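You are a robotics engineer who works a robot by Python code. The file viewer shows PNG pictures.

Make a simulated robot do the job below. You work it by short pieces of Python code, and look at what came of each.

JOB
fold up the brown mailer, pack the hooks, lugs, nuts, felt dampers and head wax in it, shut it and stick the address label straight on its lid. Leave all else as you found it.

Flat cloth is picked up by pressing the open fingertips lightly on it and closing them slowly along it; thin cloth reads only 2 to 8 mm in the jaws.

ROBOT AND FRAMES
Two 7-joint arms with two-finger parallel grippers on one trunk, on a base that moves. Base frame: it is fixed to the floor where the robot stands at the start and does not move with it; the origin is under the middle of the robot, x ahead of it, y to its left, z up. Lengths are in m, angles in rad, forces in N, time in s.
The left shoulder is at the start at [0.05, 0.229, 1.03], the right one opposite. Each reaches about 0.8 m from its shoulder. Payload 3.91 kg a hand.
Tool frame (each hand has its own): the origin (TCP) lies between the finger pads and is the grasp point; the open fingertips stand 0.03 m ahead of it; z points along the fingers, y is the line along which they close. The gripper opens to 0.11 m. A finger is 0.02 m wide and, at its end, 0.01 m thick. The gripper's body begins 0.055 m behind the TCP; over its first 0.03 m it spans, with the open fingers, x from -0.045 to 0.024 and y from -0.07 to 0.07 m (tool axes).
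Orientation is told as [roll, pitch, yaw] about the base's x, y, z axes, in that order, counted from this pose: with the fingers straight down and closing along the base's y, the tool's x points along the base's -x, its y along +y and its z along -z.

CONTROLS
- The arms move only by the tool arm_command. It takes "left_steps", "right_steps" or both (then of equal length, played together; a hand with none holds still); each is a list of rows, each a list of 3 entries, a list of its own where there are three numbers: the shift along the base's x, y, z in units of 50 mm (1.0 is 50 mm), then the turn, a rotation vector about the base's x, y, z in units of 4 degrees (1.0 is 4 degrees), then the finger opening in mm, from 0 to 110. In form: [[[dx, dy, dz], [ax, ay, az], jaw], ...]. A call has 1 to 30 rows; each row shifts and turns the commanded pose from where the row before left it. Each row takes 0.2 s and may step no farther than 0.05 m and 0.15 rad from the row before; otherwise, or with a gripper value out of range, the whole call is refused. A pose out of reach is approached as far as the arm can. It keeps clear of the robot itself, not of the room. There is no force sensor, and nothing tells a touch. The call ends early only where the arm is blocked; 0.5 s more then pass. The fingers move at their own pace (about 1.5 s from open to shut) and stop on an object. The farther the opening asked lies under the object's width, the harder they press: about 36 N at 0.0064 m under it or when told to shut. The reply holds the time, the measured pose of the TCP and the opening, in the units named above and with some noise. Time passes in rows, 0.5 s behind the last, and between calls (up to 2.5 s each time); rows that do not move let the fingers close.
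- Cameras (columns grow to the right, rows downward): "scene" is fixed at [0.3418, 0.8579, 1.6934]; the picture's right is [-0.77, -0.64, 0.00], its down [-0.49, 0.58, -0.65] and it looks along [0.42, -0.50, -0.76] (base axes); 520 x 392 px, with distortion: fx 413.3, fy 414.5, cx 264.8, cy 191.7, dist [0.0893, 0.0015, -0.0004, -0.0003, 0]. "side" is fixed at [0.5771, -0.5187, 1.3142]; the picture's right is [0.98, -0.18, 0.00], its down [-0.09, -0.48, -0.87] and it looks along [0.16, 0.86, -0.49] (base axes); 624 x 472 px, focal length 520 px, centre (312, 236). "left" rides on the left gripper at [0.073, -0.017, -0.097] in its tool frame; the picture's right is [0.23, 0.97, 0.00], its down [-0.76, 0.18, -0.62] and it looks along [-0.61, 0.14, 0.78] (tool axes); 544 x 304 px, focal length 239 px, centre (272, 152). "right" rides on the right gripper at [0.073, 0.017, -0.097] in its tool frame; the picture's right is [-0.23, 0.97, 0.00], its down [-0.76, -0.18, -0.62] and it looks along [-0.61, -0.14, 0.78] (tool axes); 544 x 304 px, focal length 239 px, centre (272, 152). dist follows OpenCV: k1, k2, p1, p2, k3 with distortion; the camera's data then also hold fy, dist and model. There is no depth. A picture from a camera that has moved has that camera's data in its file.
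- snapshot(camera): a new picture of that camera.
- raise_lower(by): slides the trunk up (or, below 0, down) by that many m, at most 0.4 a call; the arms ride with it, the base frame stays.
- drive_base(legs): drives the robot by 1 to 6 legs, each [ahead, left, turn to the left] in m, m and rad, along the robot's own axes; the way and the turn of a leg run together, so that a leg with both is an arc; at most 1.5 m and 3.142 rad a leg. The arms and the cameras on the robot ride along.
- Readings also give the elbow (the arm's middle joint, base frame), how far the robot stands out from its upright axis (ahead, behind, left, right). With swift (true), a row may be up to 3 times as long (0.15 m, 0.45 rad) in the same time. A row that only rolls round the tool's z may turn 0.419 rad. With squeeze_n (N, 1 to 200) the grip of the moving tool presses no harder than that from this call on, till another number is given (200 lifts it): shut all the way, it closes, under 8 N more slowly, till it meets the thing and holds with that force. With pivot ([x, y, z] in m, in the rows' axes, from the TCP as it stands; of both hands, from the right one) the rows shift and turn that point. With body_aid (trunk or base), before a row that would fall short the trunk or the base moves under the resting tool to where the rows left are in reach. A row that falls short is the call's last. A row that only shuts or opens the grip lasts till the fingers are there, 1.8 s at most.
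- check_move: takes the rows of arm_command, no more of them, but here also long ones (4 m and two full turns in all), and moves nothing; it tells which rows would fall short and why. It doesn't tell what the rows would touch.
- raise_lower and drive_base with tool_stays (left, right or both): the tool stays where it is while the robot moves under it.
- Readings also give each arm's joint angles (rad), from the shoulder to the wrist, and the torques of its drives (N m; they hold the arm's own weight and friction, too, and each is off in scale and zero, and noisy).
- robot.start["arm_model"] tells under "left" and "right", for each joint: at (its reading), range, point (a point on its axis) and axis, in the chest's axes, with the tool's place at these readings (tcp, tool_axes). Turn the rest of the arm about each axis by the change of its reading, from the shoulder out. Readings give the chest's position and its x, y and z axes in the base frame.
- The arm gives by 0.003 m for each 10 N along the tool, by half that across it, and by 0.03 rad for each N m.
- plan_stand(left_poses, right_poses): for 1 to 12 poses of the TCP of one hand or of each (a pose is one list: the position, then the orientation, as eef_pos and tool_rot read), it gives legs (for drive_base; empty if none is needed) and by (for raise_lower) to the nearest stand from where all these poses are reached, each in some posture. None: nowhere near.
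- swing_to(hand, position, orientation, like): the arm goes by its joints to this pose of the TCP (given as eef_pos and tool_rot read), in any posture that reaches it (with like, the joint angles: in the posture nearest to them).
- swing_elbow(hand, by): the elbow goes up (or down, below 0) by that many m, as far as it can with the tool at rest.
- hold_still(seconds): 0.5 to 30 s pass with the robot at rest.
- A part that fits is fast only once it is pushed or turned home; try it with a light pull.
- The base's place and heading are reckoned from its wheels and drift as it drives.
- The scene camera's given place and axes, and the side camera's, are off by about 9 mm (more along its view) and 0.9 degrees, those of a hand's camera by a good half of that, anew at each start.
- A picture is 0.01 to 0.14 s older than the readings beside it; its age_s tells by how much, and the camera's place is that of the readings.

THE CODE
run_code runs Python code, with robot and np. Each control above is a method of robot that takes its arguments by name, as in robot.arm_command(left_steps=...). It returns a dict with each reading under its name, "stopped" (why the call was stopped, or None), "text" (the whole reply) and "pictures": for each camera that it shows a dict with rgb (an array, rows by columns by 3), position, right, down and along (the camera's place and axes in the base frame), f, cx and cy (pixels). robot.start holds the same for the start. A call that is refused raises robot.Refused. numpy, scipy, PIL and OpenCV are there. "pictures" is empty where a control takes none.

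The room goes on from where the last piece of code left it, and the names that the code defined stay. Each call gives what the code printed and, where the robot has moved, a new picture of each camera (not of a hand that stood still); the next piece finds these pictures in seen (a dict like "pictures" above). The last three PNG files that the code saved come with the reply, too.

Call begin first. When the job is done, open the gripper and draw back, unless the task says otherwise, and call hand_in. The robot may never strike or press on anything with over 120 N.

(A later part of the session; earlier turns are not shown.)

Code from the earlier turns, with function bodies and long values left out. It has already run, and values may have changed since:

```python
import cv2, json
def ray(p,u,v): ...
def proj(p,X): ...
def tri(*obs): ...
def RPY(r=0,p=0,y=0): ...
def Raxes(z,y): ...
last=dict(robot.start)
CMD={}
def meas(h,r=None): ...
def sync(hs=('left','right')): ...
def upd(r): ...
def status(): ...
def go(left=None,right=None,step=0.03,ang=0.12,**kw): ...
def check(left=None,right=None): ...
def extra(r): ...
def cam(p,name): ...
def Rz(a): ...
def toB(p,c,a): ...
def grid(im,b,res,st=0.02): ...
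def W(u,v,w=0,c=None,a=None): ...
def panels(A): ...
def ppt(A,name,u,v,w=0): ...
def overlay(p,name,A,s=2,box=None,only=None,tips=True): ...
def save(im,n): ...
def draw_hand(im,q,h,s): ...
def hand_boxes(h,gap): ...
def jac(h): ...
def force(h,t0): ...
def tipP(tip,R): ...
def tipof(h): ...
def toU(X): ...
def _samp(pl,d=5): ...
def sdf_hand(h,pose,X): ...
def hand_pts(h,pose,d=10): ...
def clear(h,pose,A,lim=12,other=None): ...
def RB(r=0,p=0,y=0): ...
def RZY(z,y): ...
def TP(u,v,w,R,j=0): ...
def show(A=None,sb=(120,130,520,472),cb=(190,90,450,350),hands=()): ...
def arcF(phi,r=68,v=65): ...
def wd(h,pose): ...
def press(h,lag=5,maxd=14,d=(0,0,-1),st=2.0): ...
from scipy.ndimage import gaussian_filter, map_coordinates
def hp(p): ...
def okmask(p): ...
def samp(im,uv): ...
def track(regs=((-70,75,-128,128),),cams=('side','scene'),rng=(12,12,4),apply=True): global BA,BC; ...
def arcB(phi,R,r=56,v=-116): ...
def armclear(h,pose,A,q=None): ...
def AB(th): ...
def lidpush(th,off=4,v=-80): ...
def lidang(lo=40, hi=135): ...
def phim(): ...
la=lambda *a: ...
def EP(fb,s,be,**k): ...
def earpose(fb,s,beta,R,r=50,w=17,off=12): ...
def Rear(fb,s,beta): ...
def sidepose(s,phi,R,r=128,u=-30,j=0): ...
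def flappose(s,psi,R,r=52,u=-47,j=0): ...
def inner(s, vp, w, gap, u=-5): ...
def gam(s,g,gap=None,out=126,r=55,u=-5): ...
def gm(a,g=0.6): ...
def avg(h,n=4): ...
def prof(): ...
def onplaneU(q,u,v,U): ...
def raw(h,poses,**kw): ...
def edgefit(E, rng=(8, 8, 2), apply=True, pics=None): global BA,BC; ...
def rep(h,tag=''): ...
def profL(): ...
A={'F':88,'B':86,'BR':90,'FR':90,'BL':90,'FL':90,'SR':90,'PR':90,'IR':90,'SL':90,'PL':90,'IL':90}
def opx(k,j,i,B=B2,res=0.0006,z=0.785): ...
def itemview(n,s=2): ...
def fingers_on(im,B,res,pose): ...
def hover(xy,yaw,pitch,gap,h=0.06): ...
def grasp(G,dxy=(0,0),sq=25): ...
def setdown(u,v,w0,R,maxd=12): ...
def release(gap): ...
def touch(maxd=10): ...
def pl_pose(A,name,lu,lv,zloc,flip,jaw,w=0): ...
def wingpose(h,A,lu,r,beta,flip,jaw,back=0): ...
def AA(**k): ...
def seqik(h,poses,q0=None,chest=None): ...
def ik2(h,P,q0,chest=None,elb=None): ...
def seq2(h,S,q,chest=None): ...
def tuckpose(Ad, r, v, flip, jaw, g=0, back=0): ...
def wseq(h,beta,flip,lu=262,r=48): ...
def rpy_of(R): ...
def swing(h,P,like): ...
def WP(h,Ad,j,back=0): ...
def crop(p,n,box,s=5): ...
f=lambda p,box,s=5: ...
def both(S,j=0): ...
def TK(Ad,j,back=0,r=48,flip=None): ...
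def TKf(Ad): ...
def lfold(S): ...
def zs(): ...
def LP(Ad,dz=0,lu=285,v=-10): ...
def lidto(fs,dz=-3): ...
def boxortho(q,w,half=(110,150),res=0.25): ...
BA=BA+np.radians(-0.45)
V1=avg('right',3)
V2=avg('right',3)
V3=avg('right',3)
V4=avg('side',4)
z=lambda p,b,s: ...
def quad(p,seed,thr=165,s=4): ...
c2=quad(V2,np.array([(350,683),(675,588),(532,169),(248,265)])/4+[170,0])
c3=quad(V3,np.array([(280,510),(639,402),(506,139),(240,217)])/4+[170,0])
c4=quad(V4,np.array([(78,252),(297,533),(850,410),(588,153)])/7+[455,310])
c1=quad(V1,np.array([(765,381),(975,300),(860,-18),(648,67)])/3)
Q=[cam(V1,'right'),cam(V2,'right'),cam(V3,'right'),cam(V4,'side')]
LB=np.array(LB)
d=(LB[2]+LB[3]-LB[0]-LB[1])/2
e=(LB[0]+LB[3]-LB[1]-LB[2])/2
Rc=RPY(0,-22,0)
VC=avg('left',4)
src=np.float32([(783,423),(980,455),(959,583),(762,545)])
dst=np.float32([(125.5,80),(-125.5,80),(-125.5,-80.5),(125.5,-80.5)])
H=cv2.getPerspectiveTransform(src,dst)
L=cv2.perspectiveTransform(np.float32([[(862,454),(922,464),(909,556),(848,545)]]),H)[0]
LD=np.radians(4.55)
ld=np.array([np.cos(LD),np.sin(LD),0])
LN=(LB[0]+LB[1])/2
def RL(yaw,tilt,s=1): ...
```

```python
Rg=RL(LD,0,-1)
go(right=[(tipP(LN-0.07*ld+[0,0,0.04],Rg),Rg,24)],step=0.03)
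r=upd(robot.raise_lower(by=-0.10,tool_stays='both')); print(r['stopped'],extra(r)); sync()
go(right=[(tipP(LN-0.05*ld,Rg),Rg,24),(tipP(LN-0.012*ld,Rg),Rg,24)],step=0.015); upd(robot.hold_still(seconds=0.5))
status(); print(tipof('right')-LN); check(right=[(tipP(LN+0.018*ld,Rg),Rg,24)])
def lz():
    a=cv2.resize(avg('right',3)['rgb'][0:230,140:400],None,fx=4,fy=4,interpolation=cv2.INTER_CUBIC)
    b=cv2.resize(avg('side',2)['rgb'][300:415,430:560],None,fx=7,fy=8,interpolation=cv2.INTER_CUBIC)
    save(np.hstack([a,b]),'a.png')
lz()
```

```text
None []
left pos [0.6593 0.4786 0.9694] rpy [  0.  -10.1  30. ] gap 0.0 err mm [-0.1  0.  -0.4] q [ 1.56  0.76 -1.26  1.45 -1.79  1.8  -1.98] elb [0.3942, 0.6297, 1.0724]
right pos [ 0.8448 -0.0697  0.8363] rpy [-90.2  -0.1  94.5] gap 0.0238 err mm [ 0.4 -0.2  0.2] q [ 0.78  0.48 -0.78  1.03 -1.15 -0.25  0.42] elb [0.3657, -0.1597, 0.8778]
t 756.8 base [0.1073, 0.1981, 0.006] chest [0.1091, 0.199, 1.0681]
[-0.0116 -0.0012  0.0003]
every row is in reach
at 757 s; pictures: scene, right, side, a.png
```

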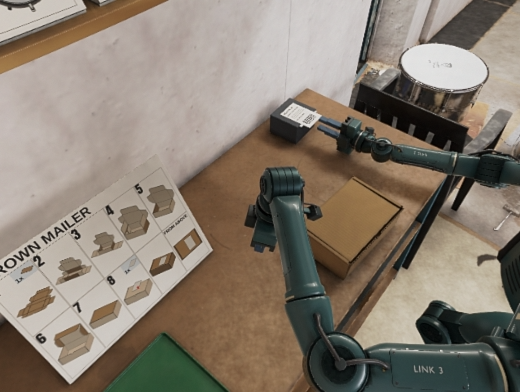

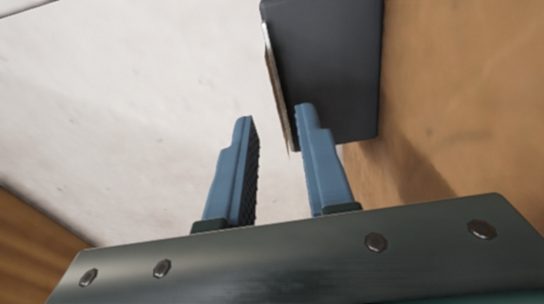

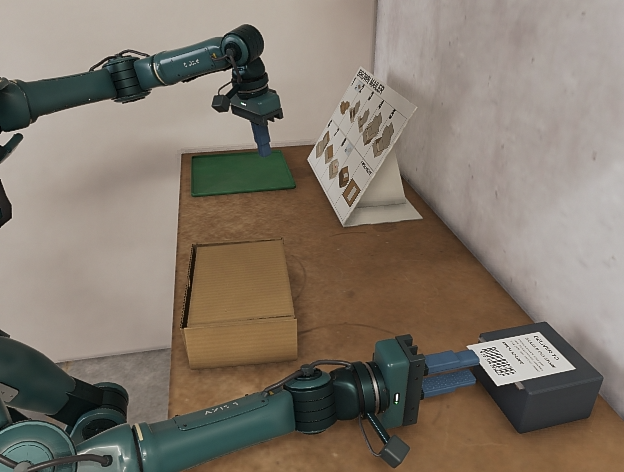

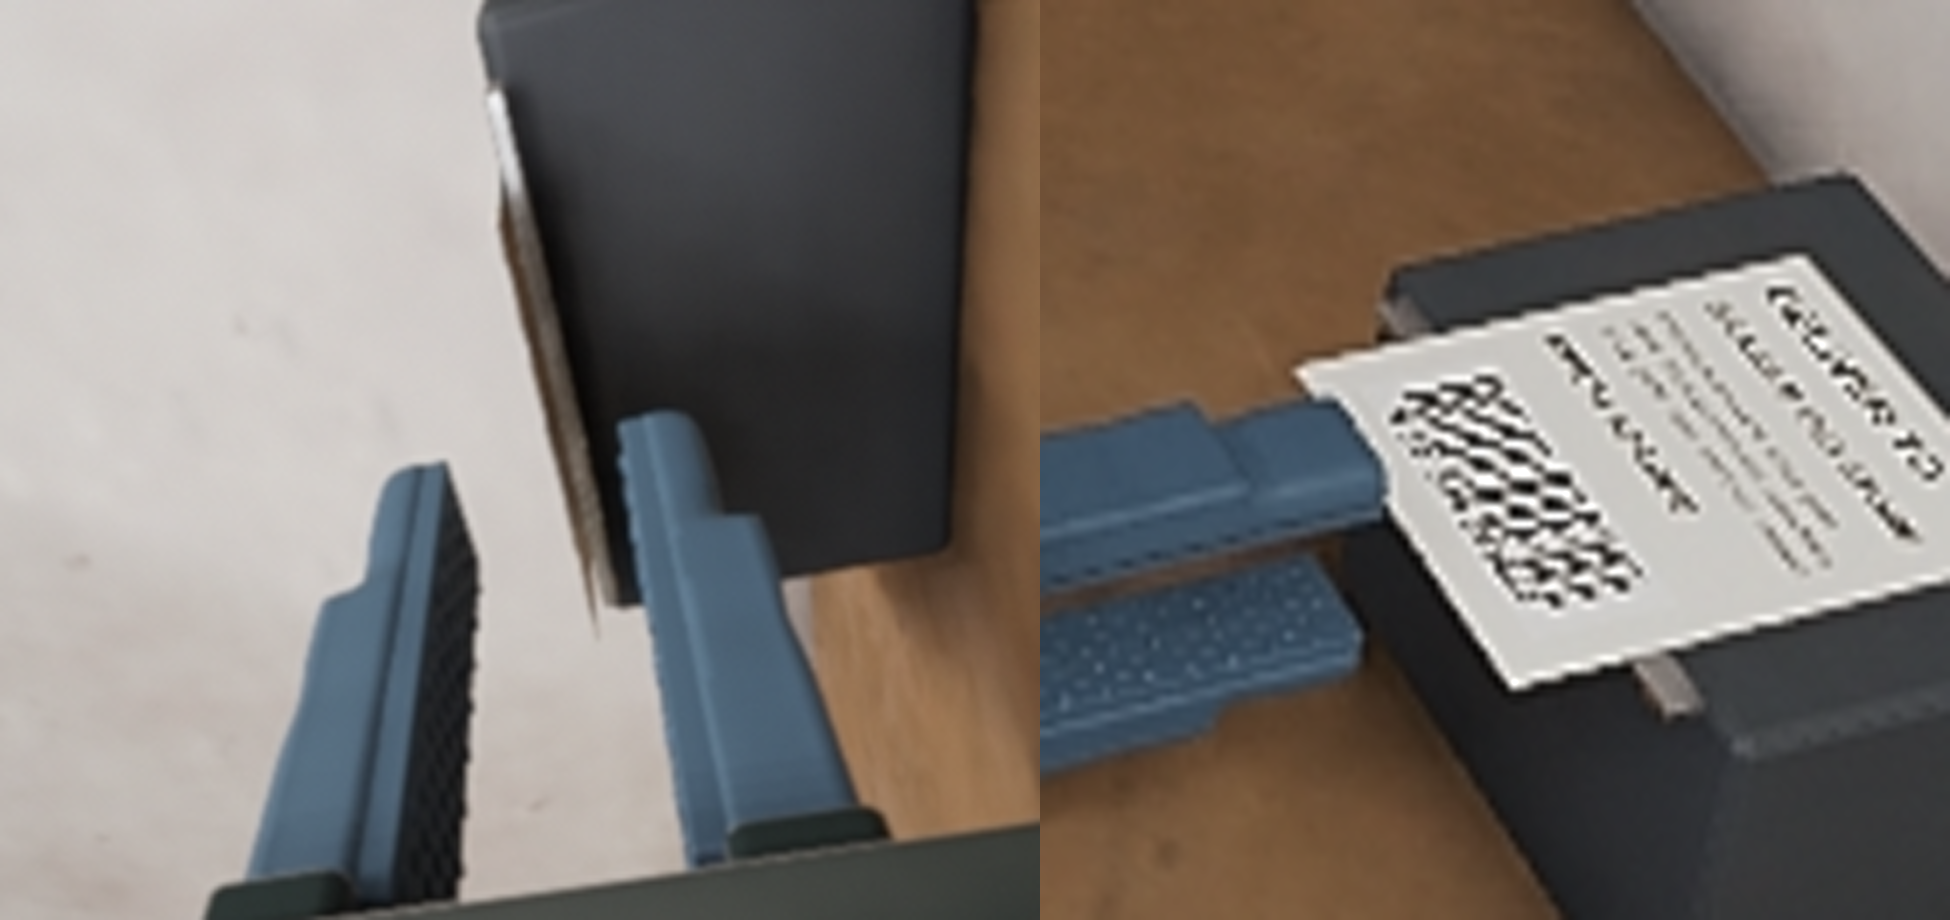

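```python
q=cam(avg('right',2),'right')
for i,uv in ((0,(289.2,159.2)),(1,(265.8,58))):
    X,r=tri((q,*uv),(Q[1],*c2[i]),(Q[0],*c1[i])); print(X.round(4),np.round(np.array(r)*1000,1),proj(q,[LB[i]]))
r=upd(robot.swing_elbow(hand='right',by=0.08)); print(r['stopped'],extra(r)); sync(['right'])
go(right=[(tipP(LN-0.005*ld,Rg),Rg,16),(tipP(LN+0.017*ld,Rg),Rg,16)],step=0.006); upd(robot.hold_still(seconds=0.5)); status(); print(tipof('right')-LN); lz()
```

```text
[ 0.8836 -0.0279  0.8356] [0.  0.5 0.5] [[288.6932 159.7753]]
[ 0.8893 -0.1038  0.835 ] [1.9 0.2 1.7] [[262.3375  53.8354]]
None []
left pos [0.6593 0.4786 0.9693] rpy [  0.  -10.1  30. ] gap 0.0 err mm [-0.1  0.  -0.5] q [ 1.56  0.76 -1.26  1.45 -1.78  1.8  -1.98] elb [0.3945, 0.6292, 1.0707]
right pos [ 0.873  -0.0691  0.8355] rpy [-90.1   0.1  94.4] gap 0.0159 err mm [-0.3 -1.9 -0.6] q [ 1.17  0.49 -1.6   0.81 -1.07 -0.49  1.02] elb [0.417, -0.1554, 0.9555]
t 760.4 base [0.1073, 0.1981, 0.006] chest [0.1075, 0.1986, 1.0664]
[ 0.0167 -0.0006 -0.0005]
at 760 s; pictures: scene, right, side, a.png
```

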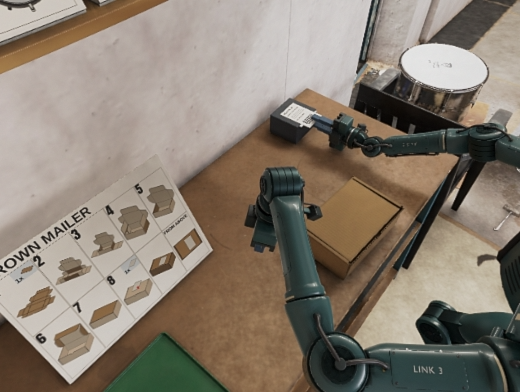

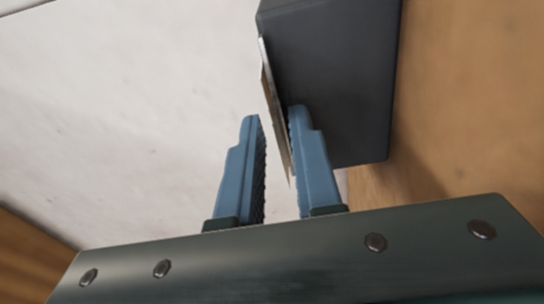

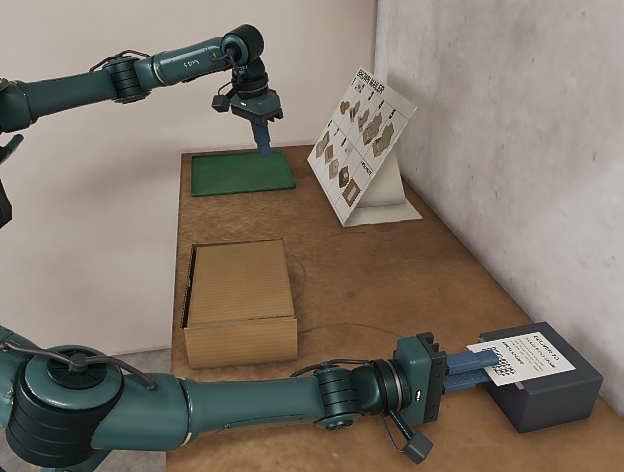

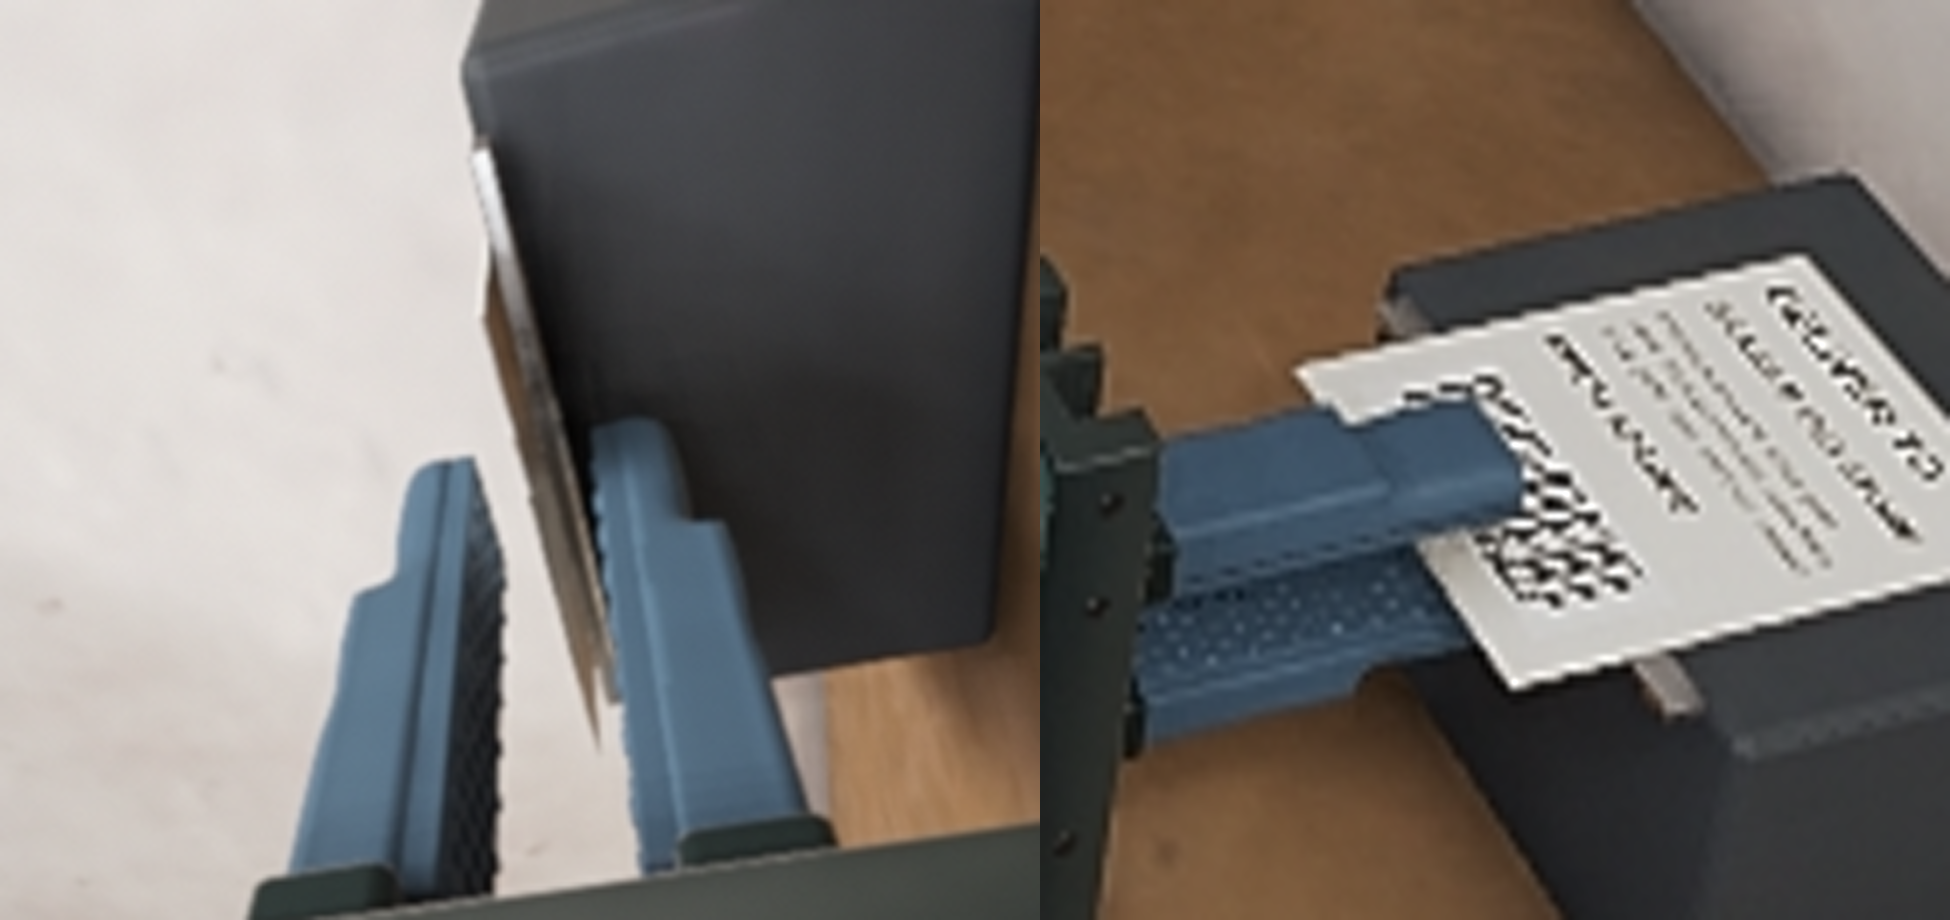

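```python
go(right=[(None,None,6)]); go(right=[(None,None,0)]*3,squeeze_n=200)
pg,Rgm=meas('right'); LH=(LB-pg)@Rgm*1000; print('gap',last['right_finger_gap'],'label in tool',LH.round(1))
t0=np.array(last['right_joint torques']); T0=CMD['right'][0].copy()
for dz in (0.003,0.006,0.009):
    go(right=[(T0+[0,0,dz],)]); print(dz,((meas('right')[0]-CMD['right'][0])*1000).round(1),force('right',t0).round(1),last['right_finger_gap'])
lz()
```

```text
gap 0.0 label in tool [[-40.5  -0.1  13.4]
 [ 36.4  -0.1  13.5]
 [ 35.9  -0.4 127.9]
 [-40.5  -0.8 127.3]]
0.003 [-1.  -1.9 -2.4] [-3.8 -0.4  2.1] 0.0
0.006 [-1.  -1.  -0.9] [ 2.5 -0.   1. ] 0.0
0.009 [-0.8 -1.8 -2.7] [0.1 0.  1.7] 0.0
at 764 s; pictures: scene, right, side, a.png
```

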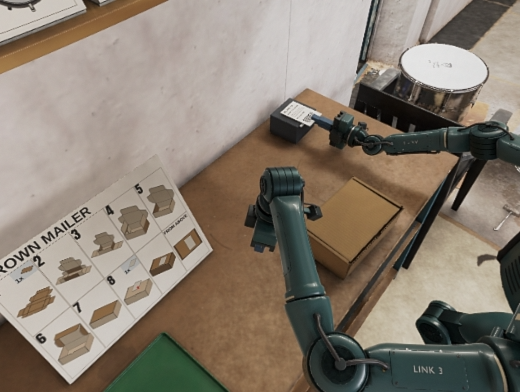

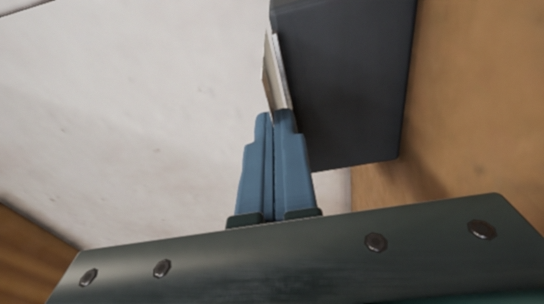

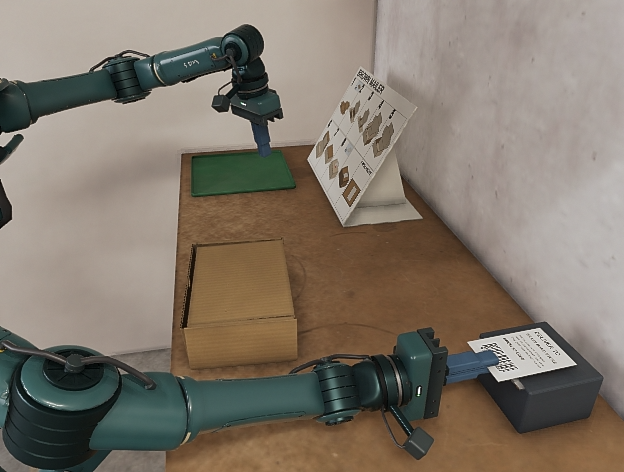

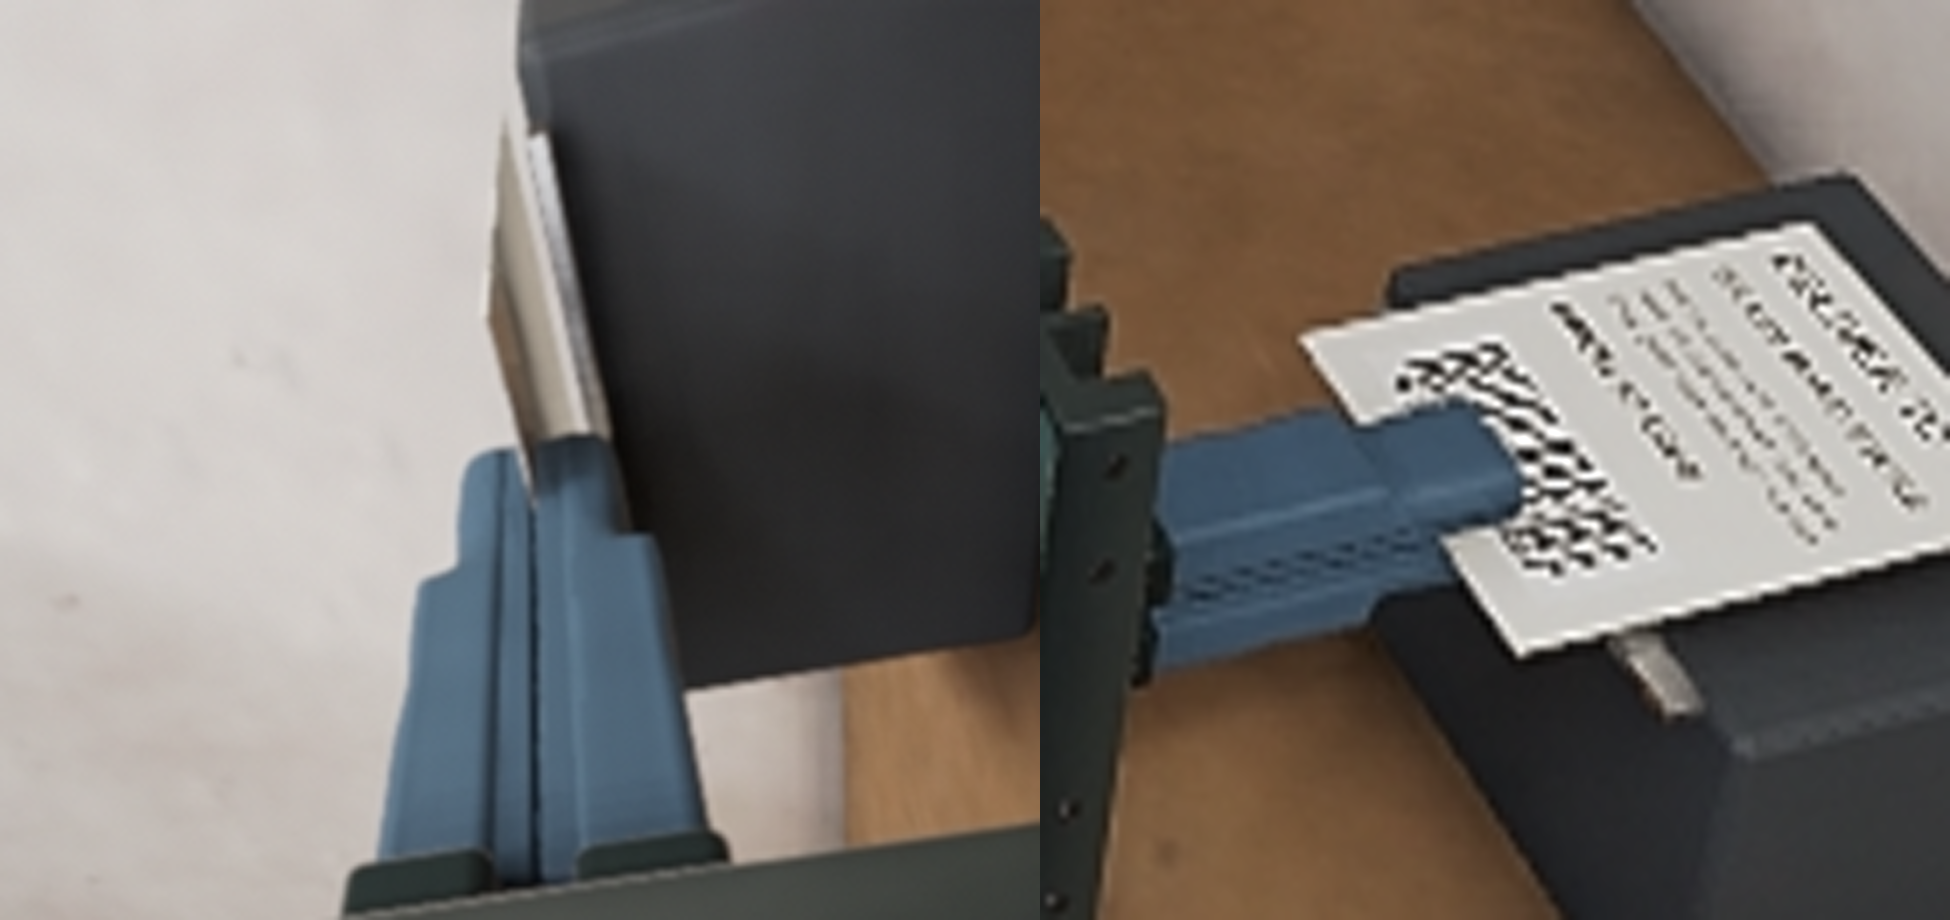

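```python
go(right=[(T0+[0,0,0.045],)],step=0.008); go(right=[(T0+[-0.10,0.0,0.06],)],step=0.015)
Rm=RL(BA,0,-1)
go(right=[(tipP([0.68,-0.02,0.91],Rm),Rm)],step=0.015,ang=0.05); upd(robot.hold_still(seconds=0.5)); status()
def labelfit(plot=True,cams=('side','scene')):
    p_,R_=meas('right'); X=p_+LH/1000@R_.T; obs=[]; ims=[]
    for n in cams:
        p=avg(n,3); q=cam(p,n); uv=proj(q,X); x0,y0=(uv.min(0)-15).astype(int); x1,y1=(uv.max(0)+15).astype(int); s=int(700/max(x1-x0,y1-y0))
        im=cv2.resize(p['rgb'],None,fx=s,fy=s,interpolation=cv2.INTER_CUBIC)
        for c in uv: cv2.drawMarker(im,tuple(np.round(c*s-.5).astype(int).tolist()),(255,0,0),0,12)
        im=im[y0*s:y1*s,x0*s:x1*s]; ims.append(np.pad(im,((0,720-im.shape[0]),(0,0),(0,0))))
    save(np.hstack(ims),'a.png')
labelfit(); save(cv2.resize(avg('right',2)['rgb'][0:230,140:400],None,fx=4,fy=4,interpolation=cv2.INTER_CUBIC),'b.png')
```

```text
left pos [0.6585 0.4786 0.9718] rpy [  0.  -10.1  30. ] gap 0.0 err mm [-0.9  0.   2. ] q [ 1.56  0.76 -1.26  1.45 -1.78  1.81 -1.98] elb [0.3933, 0.628, 1.0697]
right pos [ 0.6481 -0.0188  0.9079] rpy [-90.   -0.3  86.6] gap 0.0 err mm [-1.9 -0.5 -2.1] q [ 1.21  0.95 -1.71  2.09 -0.49 -1.28  0.28] elb [0.3433, -0.2732, 0.9921]
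t 769.6 base [0.1073, 0.1981, 0.006] chest [0.108, 0.1984, 1.0638]
at 770 s; pictures: scene, right, side, a.png, b.png
```

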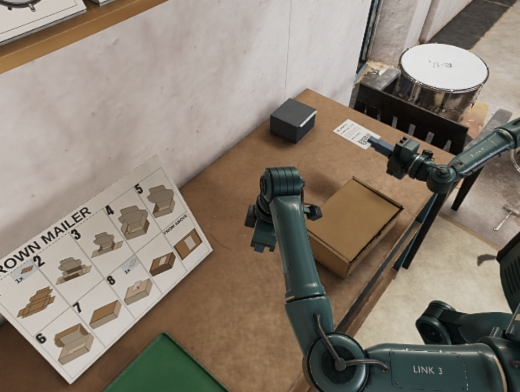

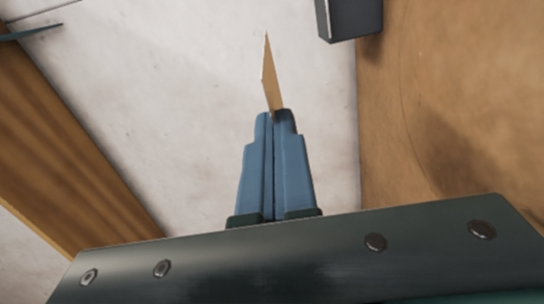

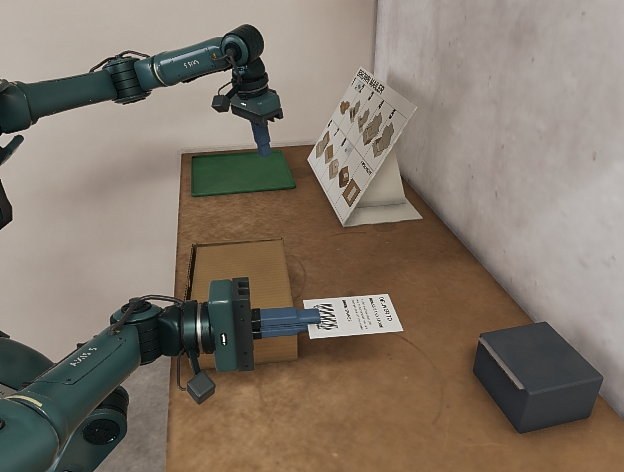

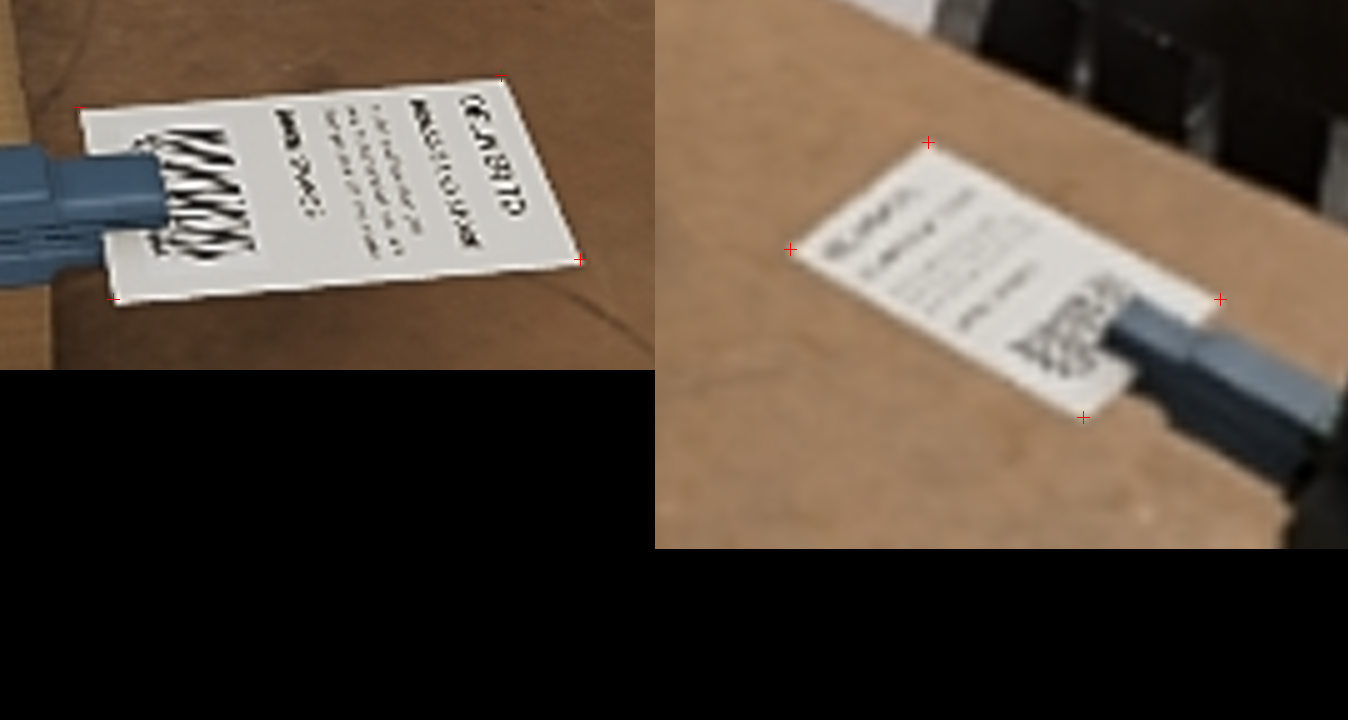

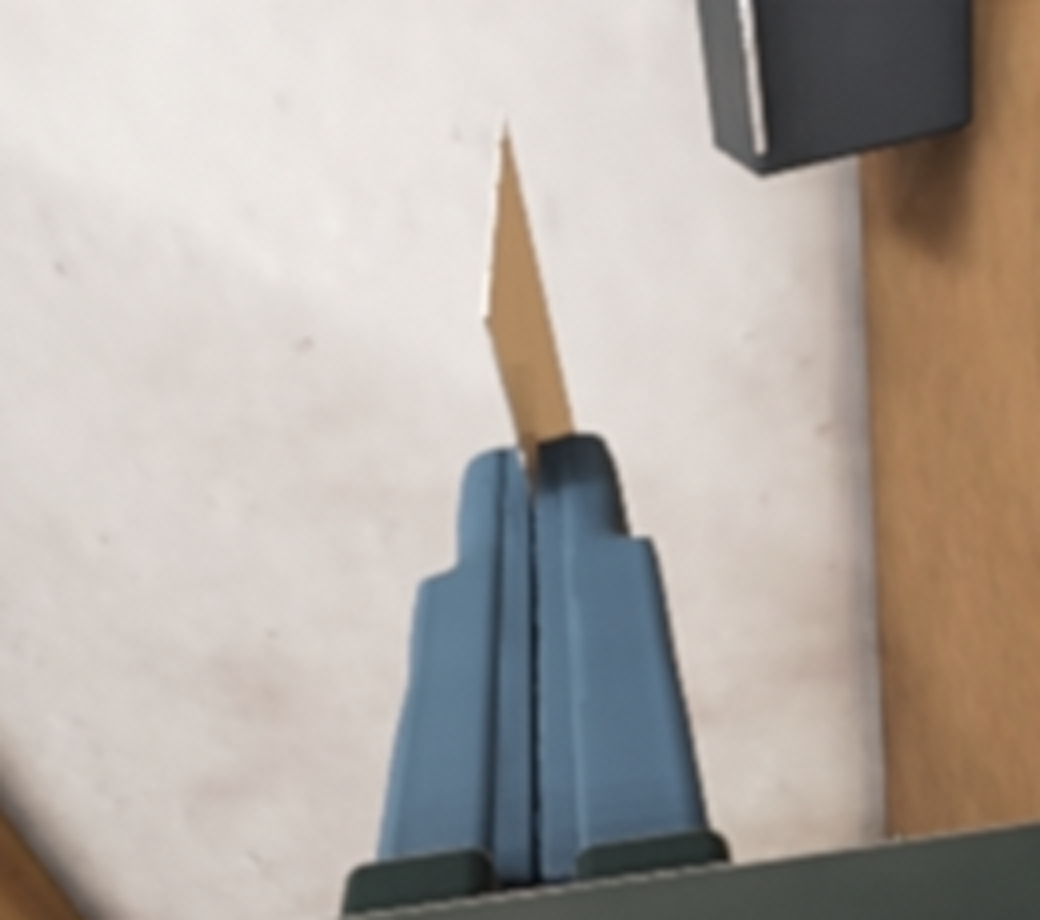

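```python
FE=np.array([-2.3,-0.5,127.6])
def LAB(u,v,w,tilt=8,dyaw=0,j=0):
    R=RL(BA+np.radians(dyaw),tilt,-1); return (W(u,v,w)-R@FE/1000,R,j)
Rl=RB(0,-10,0)
PL_=TP(52,-21,150,Rl,110)
for w in (130,95,78.5): print(clear('right',LAB(57,-21,w),A,lim=10,other=PL_),wd('right',LAB(57,-21,w)))
check(right=[LAB(90,-130,150),LAB(57,-21,140),LAB(57,-21,95),LAB(57,-21,77),LAB(10,-21,84)]); check(left=[TP(52,60,190,Rl,110),PL_,TP(52,-21,76,Rl,0)])
go(right=[LAB(90,-130,150),LAB(57,-21,140),LAB(57,-21,95)],step=0.015,ang=0.05)
go(left=[TP(52,60,190,Rl,110),PL_],step=0.025); upd(robot.hold_still(seconds=0.5)); status()
VL=avg('left',3); save(cv2.resize(VL['rgb'],None,fx=3,fy=3,interpolation=cv2.INTER_CUBIC),'a.png')
```

```text
[] 0.305
[] 0.321
['F:F+ 5', 'lid:F+ 2', 'tuck:F+ 4'] 0.33
every row is in reach
every row is in reach
left pos [0.635  0.1729 0.9446] rpy [ 0.1 -9.9 -2.9] gap 0.1098 err mm [ 2.2 -0.2  2.9] q [ 1.6   0.09 -1.39  1.26 -1.76  1.68 -2.04] elb [0.4643, 0.4384, 1.0781]
right pos [0.5154 0.1762 0.8718] rpy [-82.1  -0.2  86.6] gap 0.0 err mm [-1.2 -1.2 -2.7] q [ 0.74  0.32 -1.53  2.16 -0.7  -1.82 -0.2 ] elb [0.3624, -0.1071, 0.8457]
t 777.9 base [0.1073, 0.1981, 0.006] chest [0.1083, 0.1981, 1.0659]
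at 778 s; pictures: scene, right, left, side, a.png
```

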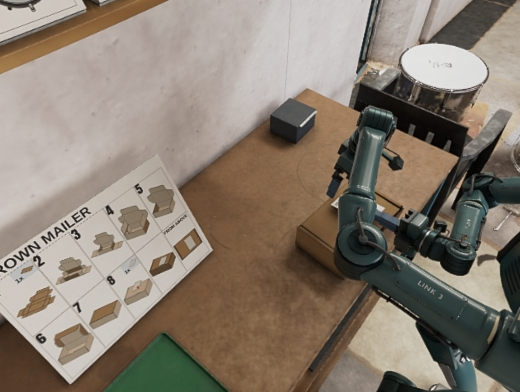

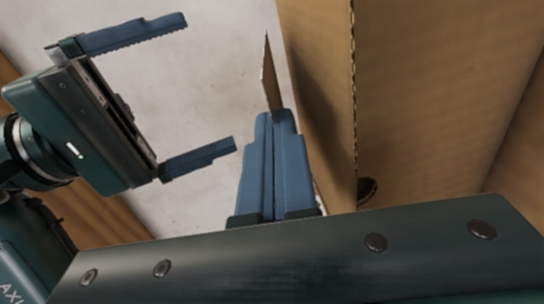

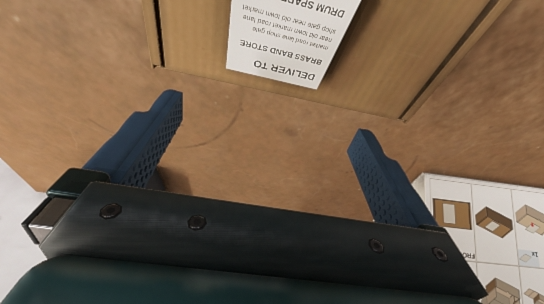

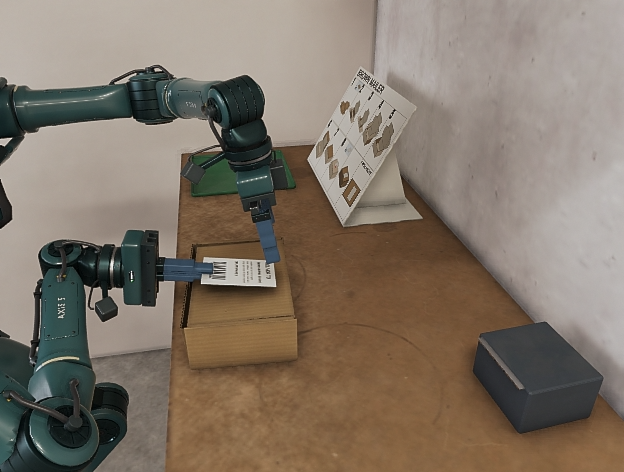

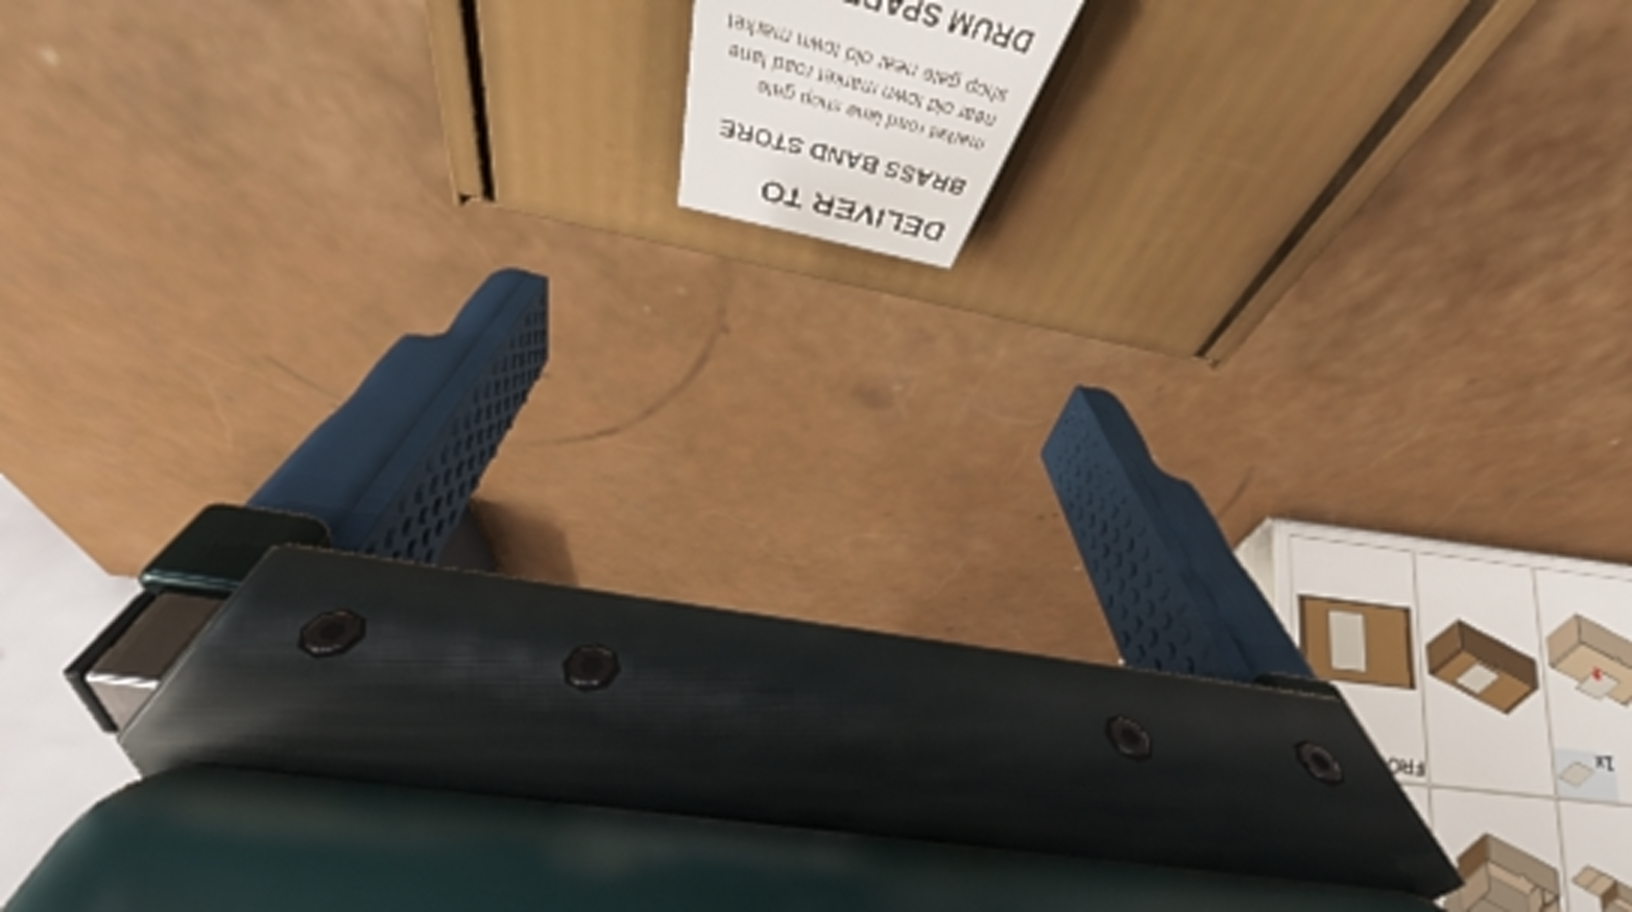

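```python
q=cam(VL,'left')
def onplane(q,uv,P0,n):
    o,d=ray(q,*uv); return o+d*((P0-o)@n)/(d@n)
p_,R_=meas('right'); Xl=p_+LH/1000@R_.T; print('label by arm',np.array([toU(x) for x in Xl]).round(1))
lab=np.array([toU(onplane(q,np.array(uv)/3,Xl.mean(0),R_[:,1])) for uv in [(678,206),(951,268),(693,0),(1084,0)]]); print('label by cam',lab.round(1))
lid=np.array([toU(onplane(q,np.array(uv)/3,W(0,0,78.5),np.array([0,0,1.]))) for uv in [(494,200),(1197,354),(477,0),(1470,0),(459,200),(425,0),(1214,366),(1537,0)]]); print('lid',lid.round(1))
ang=lambda a,b: np.degrees(np.arctan2(b[1]-a[1],b[0]-a[0]))
print('label',ang(lab[0],lab[1])-90,ang(lab[2],lab[0]),ang(lab[3],lab[1]),'lid',ang(lid[0],lid[1])-90,ang(lid[2],lid[0]),ang(lid[3],lid[1]),ang(lid[5],lid[4]),ang(lid[7],lid[6]))
```

```text
label by arm [[-57.2  15.8 108. ]
 [-57.3 -61.  107.7]
 [ 56.  -60.9  92.4]
 [ 55.8  15.6  93. ]]
label by cam [[ 57.5 -59.9  92.1]
 [ 57.1  16.3  92.4]
 [  6.5 -60.3  99.1]
 [-13.1  16.  102.1]]
lid [[  76.7 -112.7   78.5]
 [  76.   111.5   78.5]
 [  25.1 -111.8   78.5]
 [ -28.9  107.6   78.5]
 [  79.2 -122.6   78.5]
 [  28.  -123.7   78.5]
 [  79.1  120.    78.5]
 [ -32.4  121.8   78.5]]
label 0.25767192590576826 0.4531750999294326 0.22789390727912948 lid 0.17761404254841295 -1.0684550316601584 2.1150893028281814 1.2778883940247003 -0.9150596741677143
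at 778 s; pictures: none, as the robot has not moved
```

```python
def labnow():
    p_,R_=meas('right'); return np.array([toU(x) for x in p_+LH/1000@R_.T])
cmd=np.array([57.,-21.,86.])
go(right=[LAB(*cmd)],left=[TP(53,-21,120,Rl,0)],step=0.006); upd(robot.hold_still(seconds=0.5))
for tw in (82,80,78.8):
    X=labnow(); fe=X[2:].mean(0); cmd+=np.array([56.3,-22,tw])-fe
    go(right=[LAB(*cmd)]); X=labnow(); print(cmd.round(1),X[2:].round(1).tolist(),'tip',toU(tipof('right')).round(1))
def lz2():
    a=cv2.resize(avg('right',2)['rgb'][0:230,200:400],None,fx=4,fy=4,interpolation=cv2.INTER_CUBIC)
    b=cv2.resize(avg('side',2)['rgb'][220:335,165:305],None,fx=8,fy=8,interpolation=cv2.INTER_CUBIC)
    save(np.hstack([a,b]),'a.png')
lz2()
```

```text
[ 55.6 -20.7  83.9] [[55.3, -61.1, 81.6], [55.1, 15.4, 82.2]] tip [-41.5 -24.9  94.7]
[ 56.7 -19.8  82. ] [[56.0, -59.9, 80.2], [55.7, 16.6, 80.8]] tip [-40.9 -23.7  93.3]
[ 57.1 -20.2  80.4] [[55.8, -59.4, 78.7], [55.6, 17.1, 79.4]] tip [-41.1 -23.2  91.6]
at 782 s; pictures: scene, right, left, side, a.png
```

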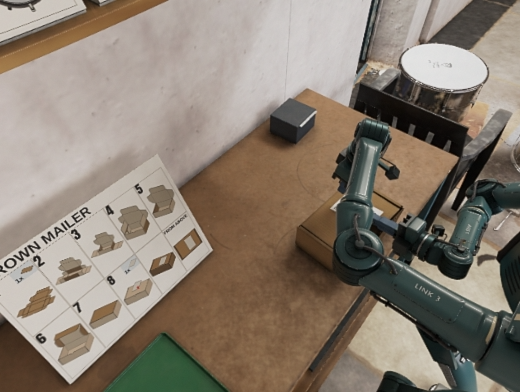

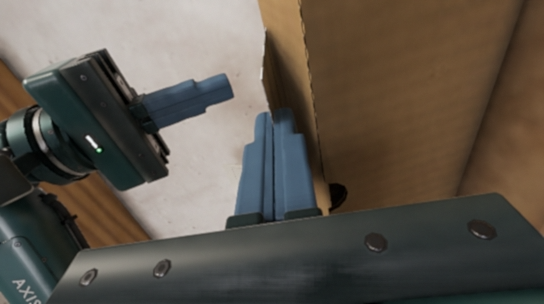

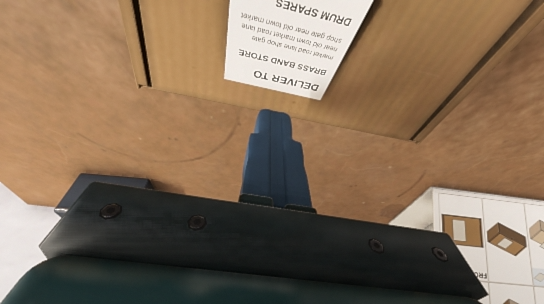

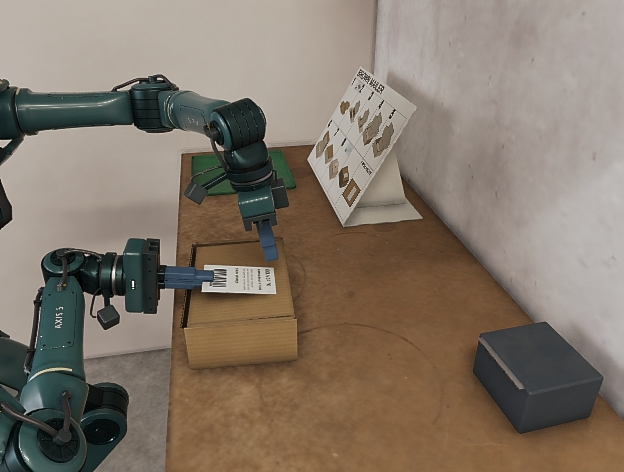

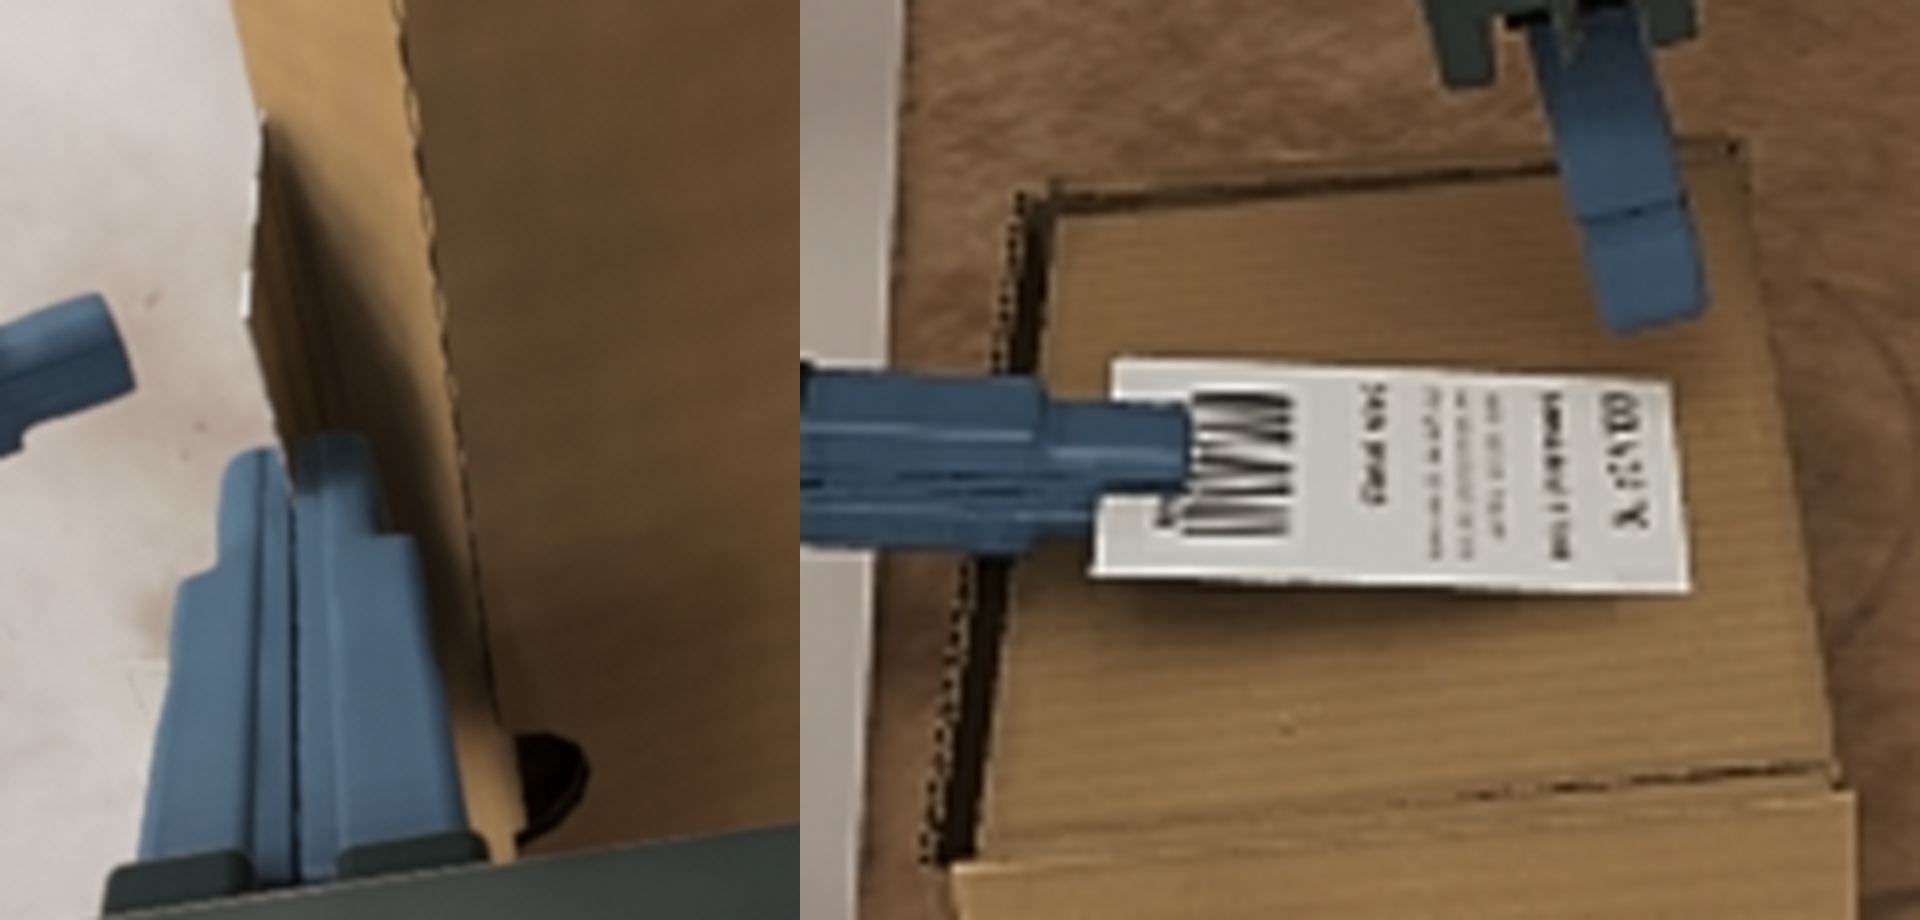

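```python
go(left=[TP(54,-21,88,Rl,0)],step=0.008); upd(robot.hold_still(seconds=0.5))
c=toU(tipof('left')); off=np.array([54,-21.5,0])-c; off[2]=0; print(c.round(1))
go(left=[TP(54+off[0],-21+off[1],84,Rl,0)]); t0=np.array(last['left_joint torques'])
for k in range(9):
    go(left=[(CMD['left'][0]+[0,0,-0.0015],)]); e=(meas('left')[0]-CMD['left'][0])[2]*1000; F=force('left',t0)
    print(toU(tipof('left')).round(1),'lag %.1f'%e,F.round(1),'right tip',toU(tipof('right')).round(1),last['right_finger_gap'])
    if e>2.5 and F[2]<-3.5: break
lz2()
```

```text
[ 53.8 -20.6  89.9]
[ 54.8 -21.9  83.5] lag 1.0 [ 1.8 -0.8 -1.6] right tip [-40.9 -23.5  91.9] 0.0
[ 53.9 -21.   83. ] lag 2.1 [-0.1  0.9 -0.3] right tip [-40.9 -23.5  91.9] 0.0
[ 54.2 -22.5  82.5] lag 3.0 [ 0.8 -0.5 -3.4] right tip [-40.9 -23.5  91.9] 0.0
[ 54.2 -22.5  82.4] lag 4.4 [-1.5 -0.7 -6.6] right tip [-40.9 -23.5  91.9] 0.0
at 786 s; pictures: scene, left, side, a.png
```

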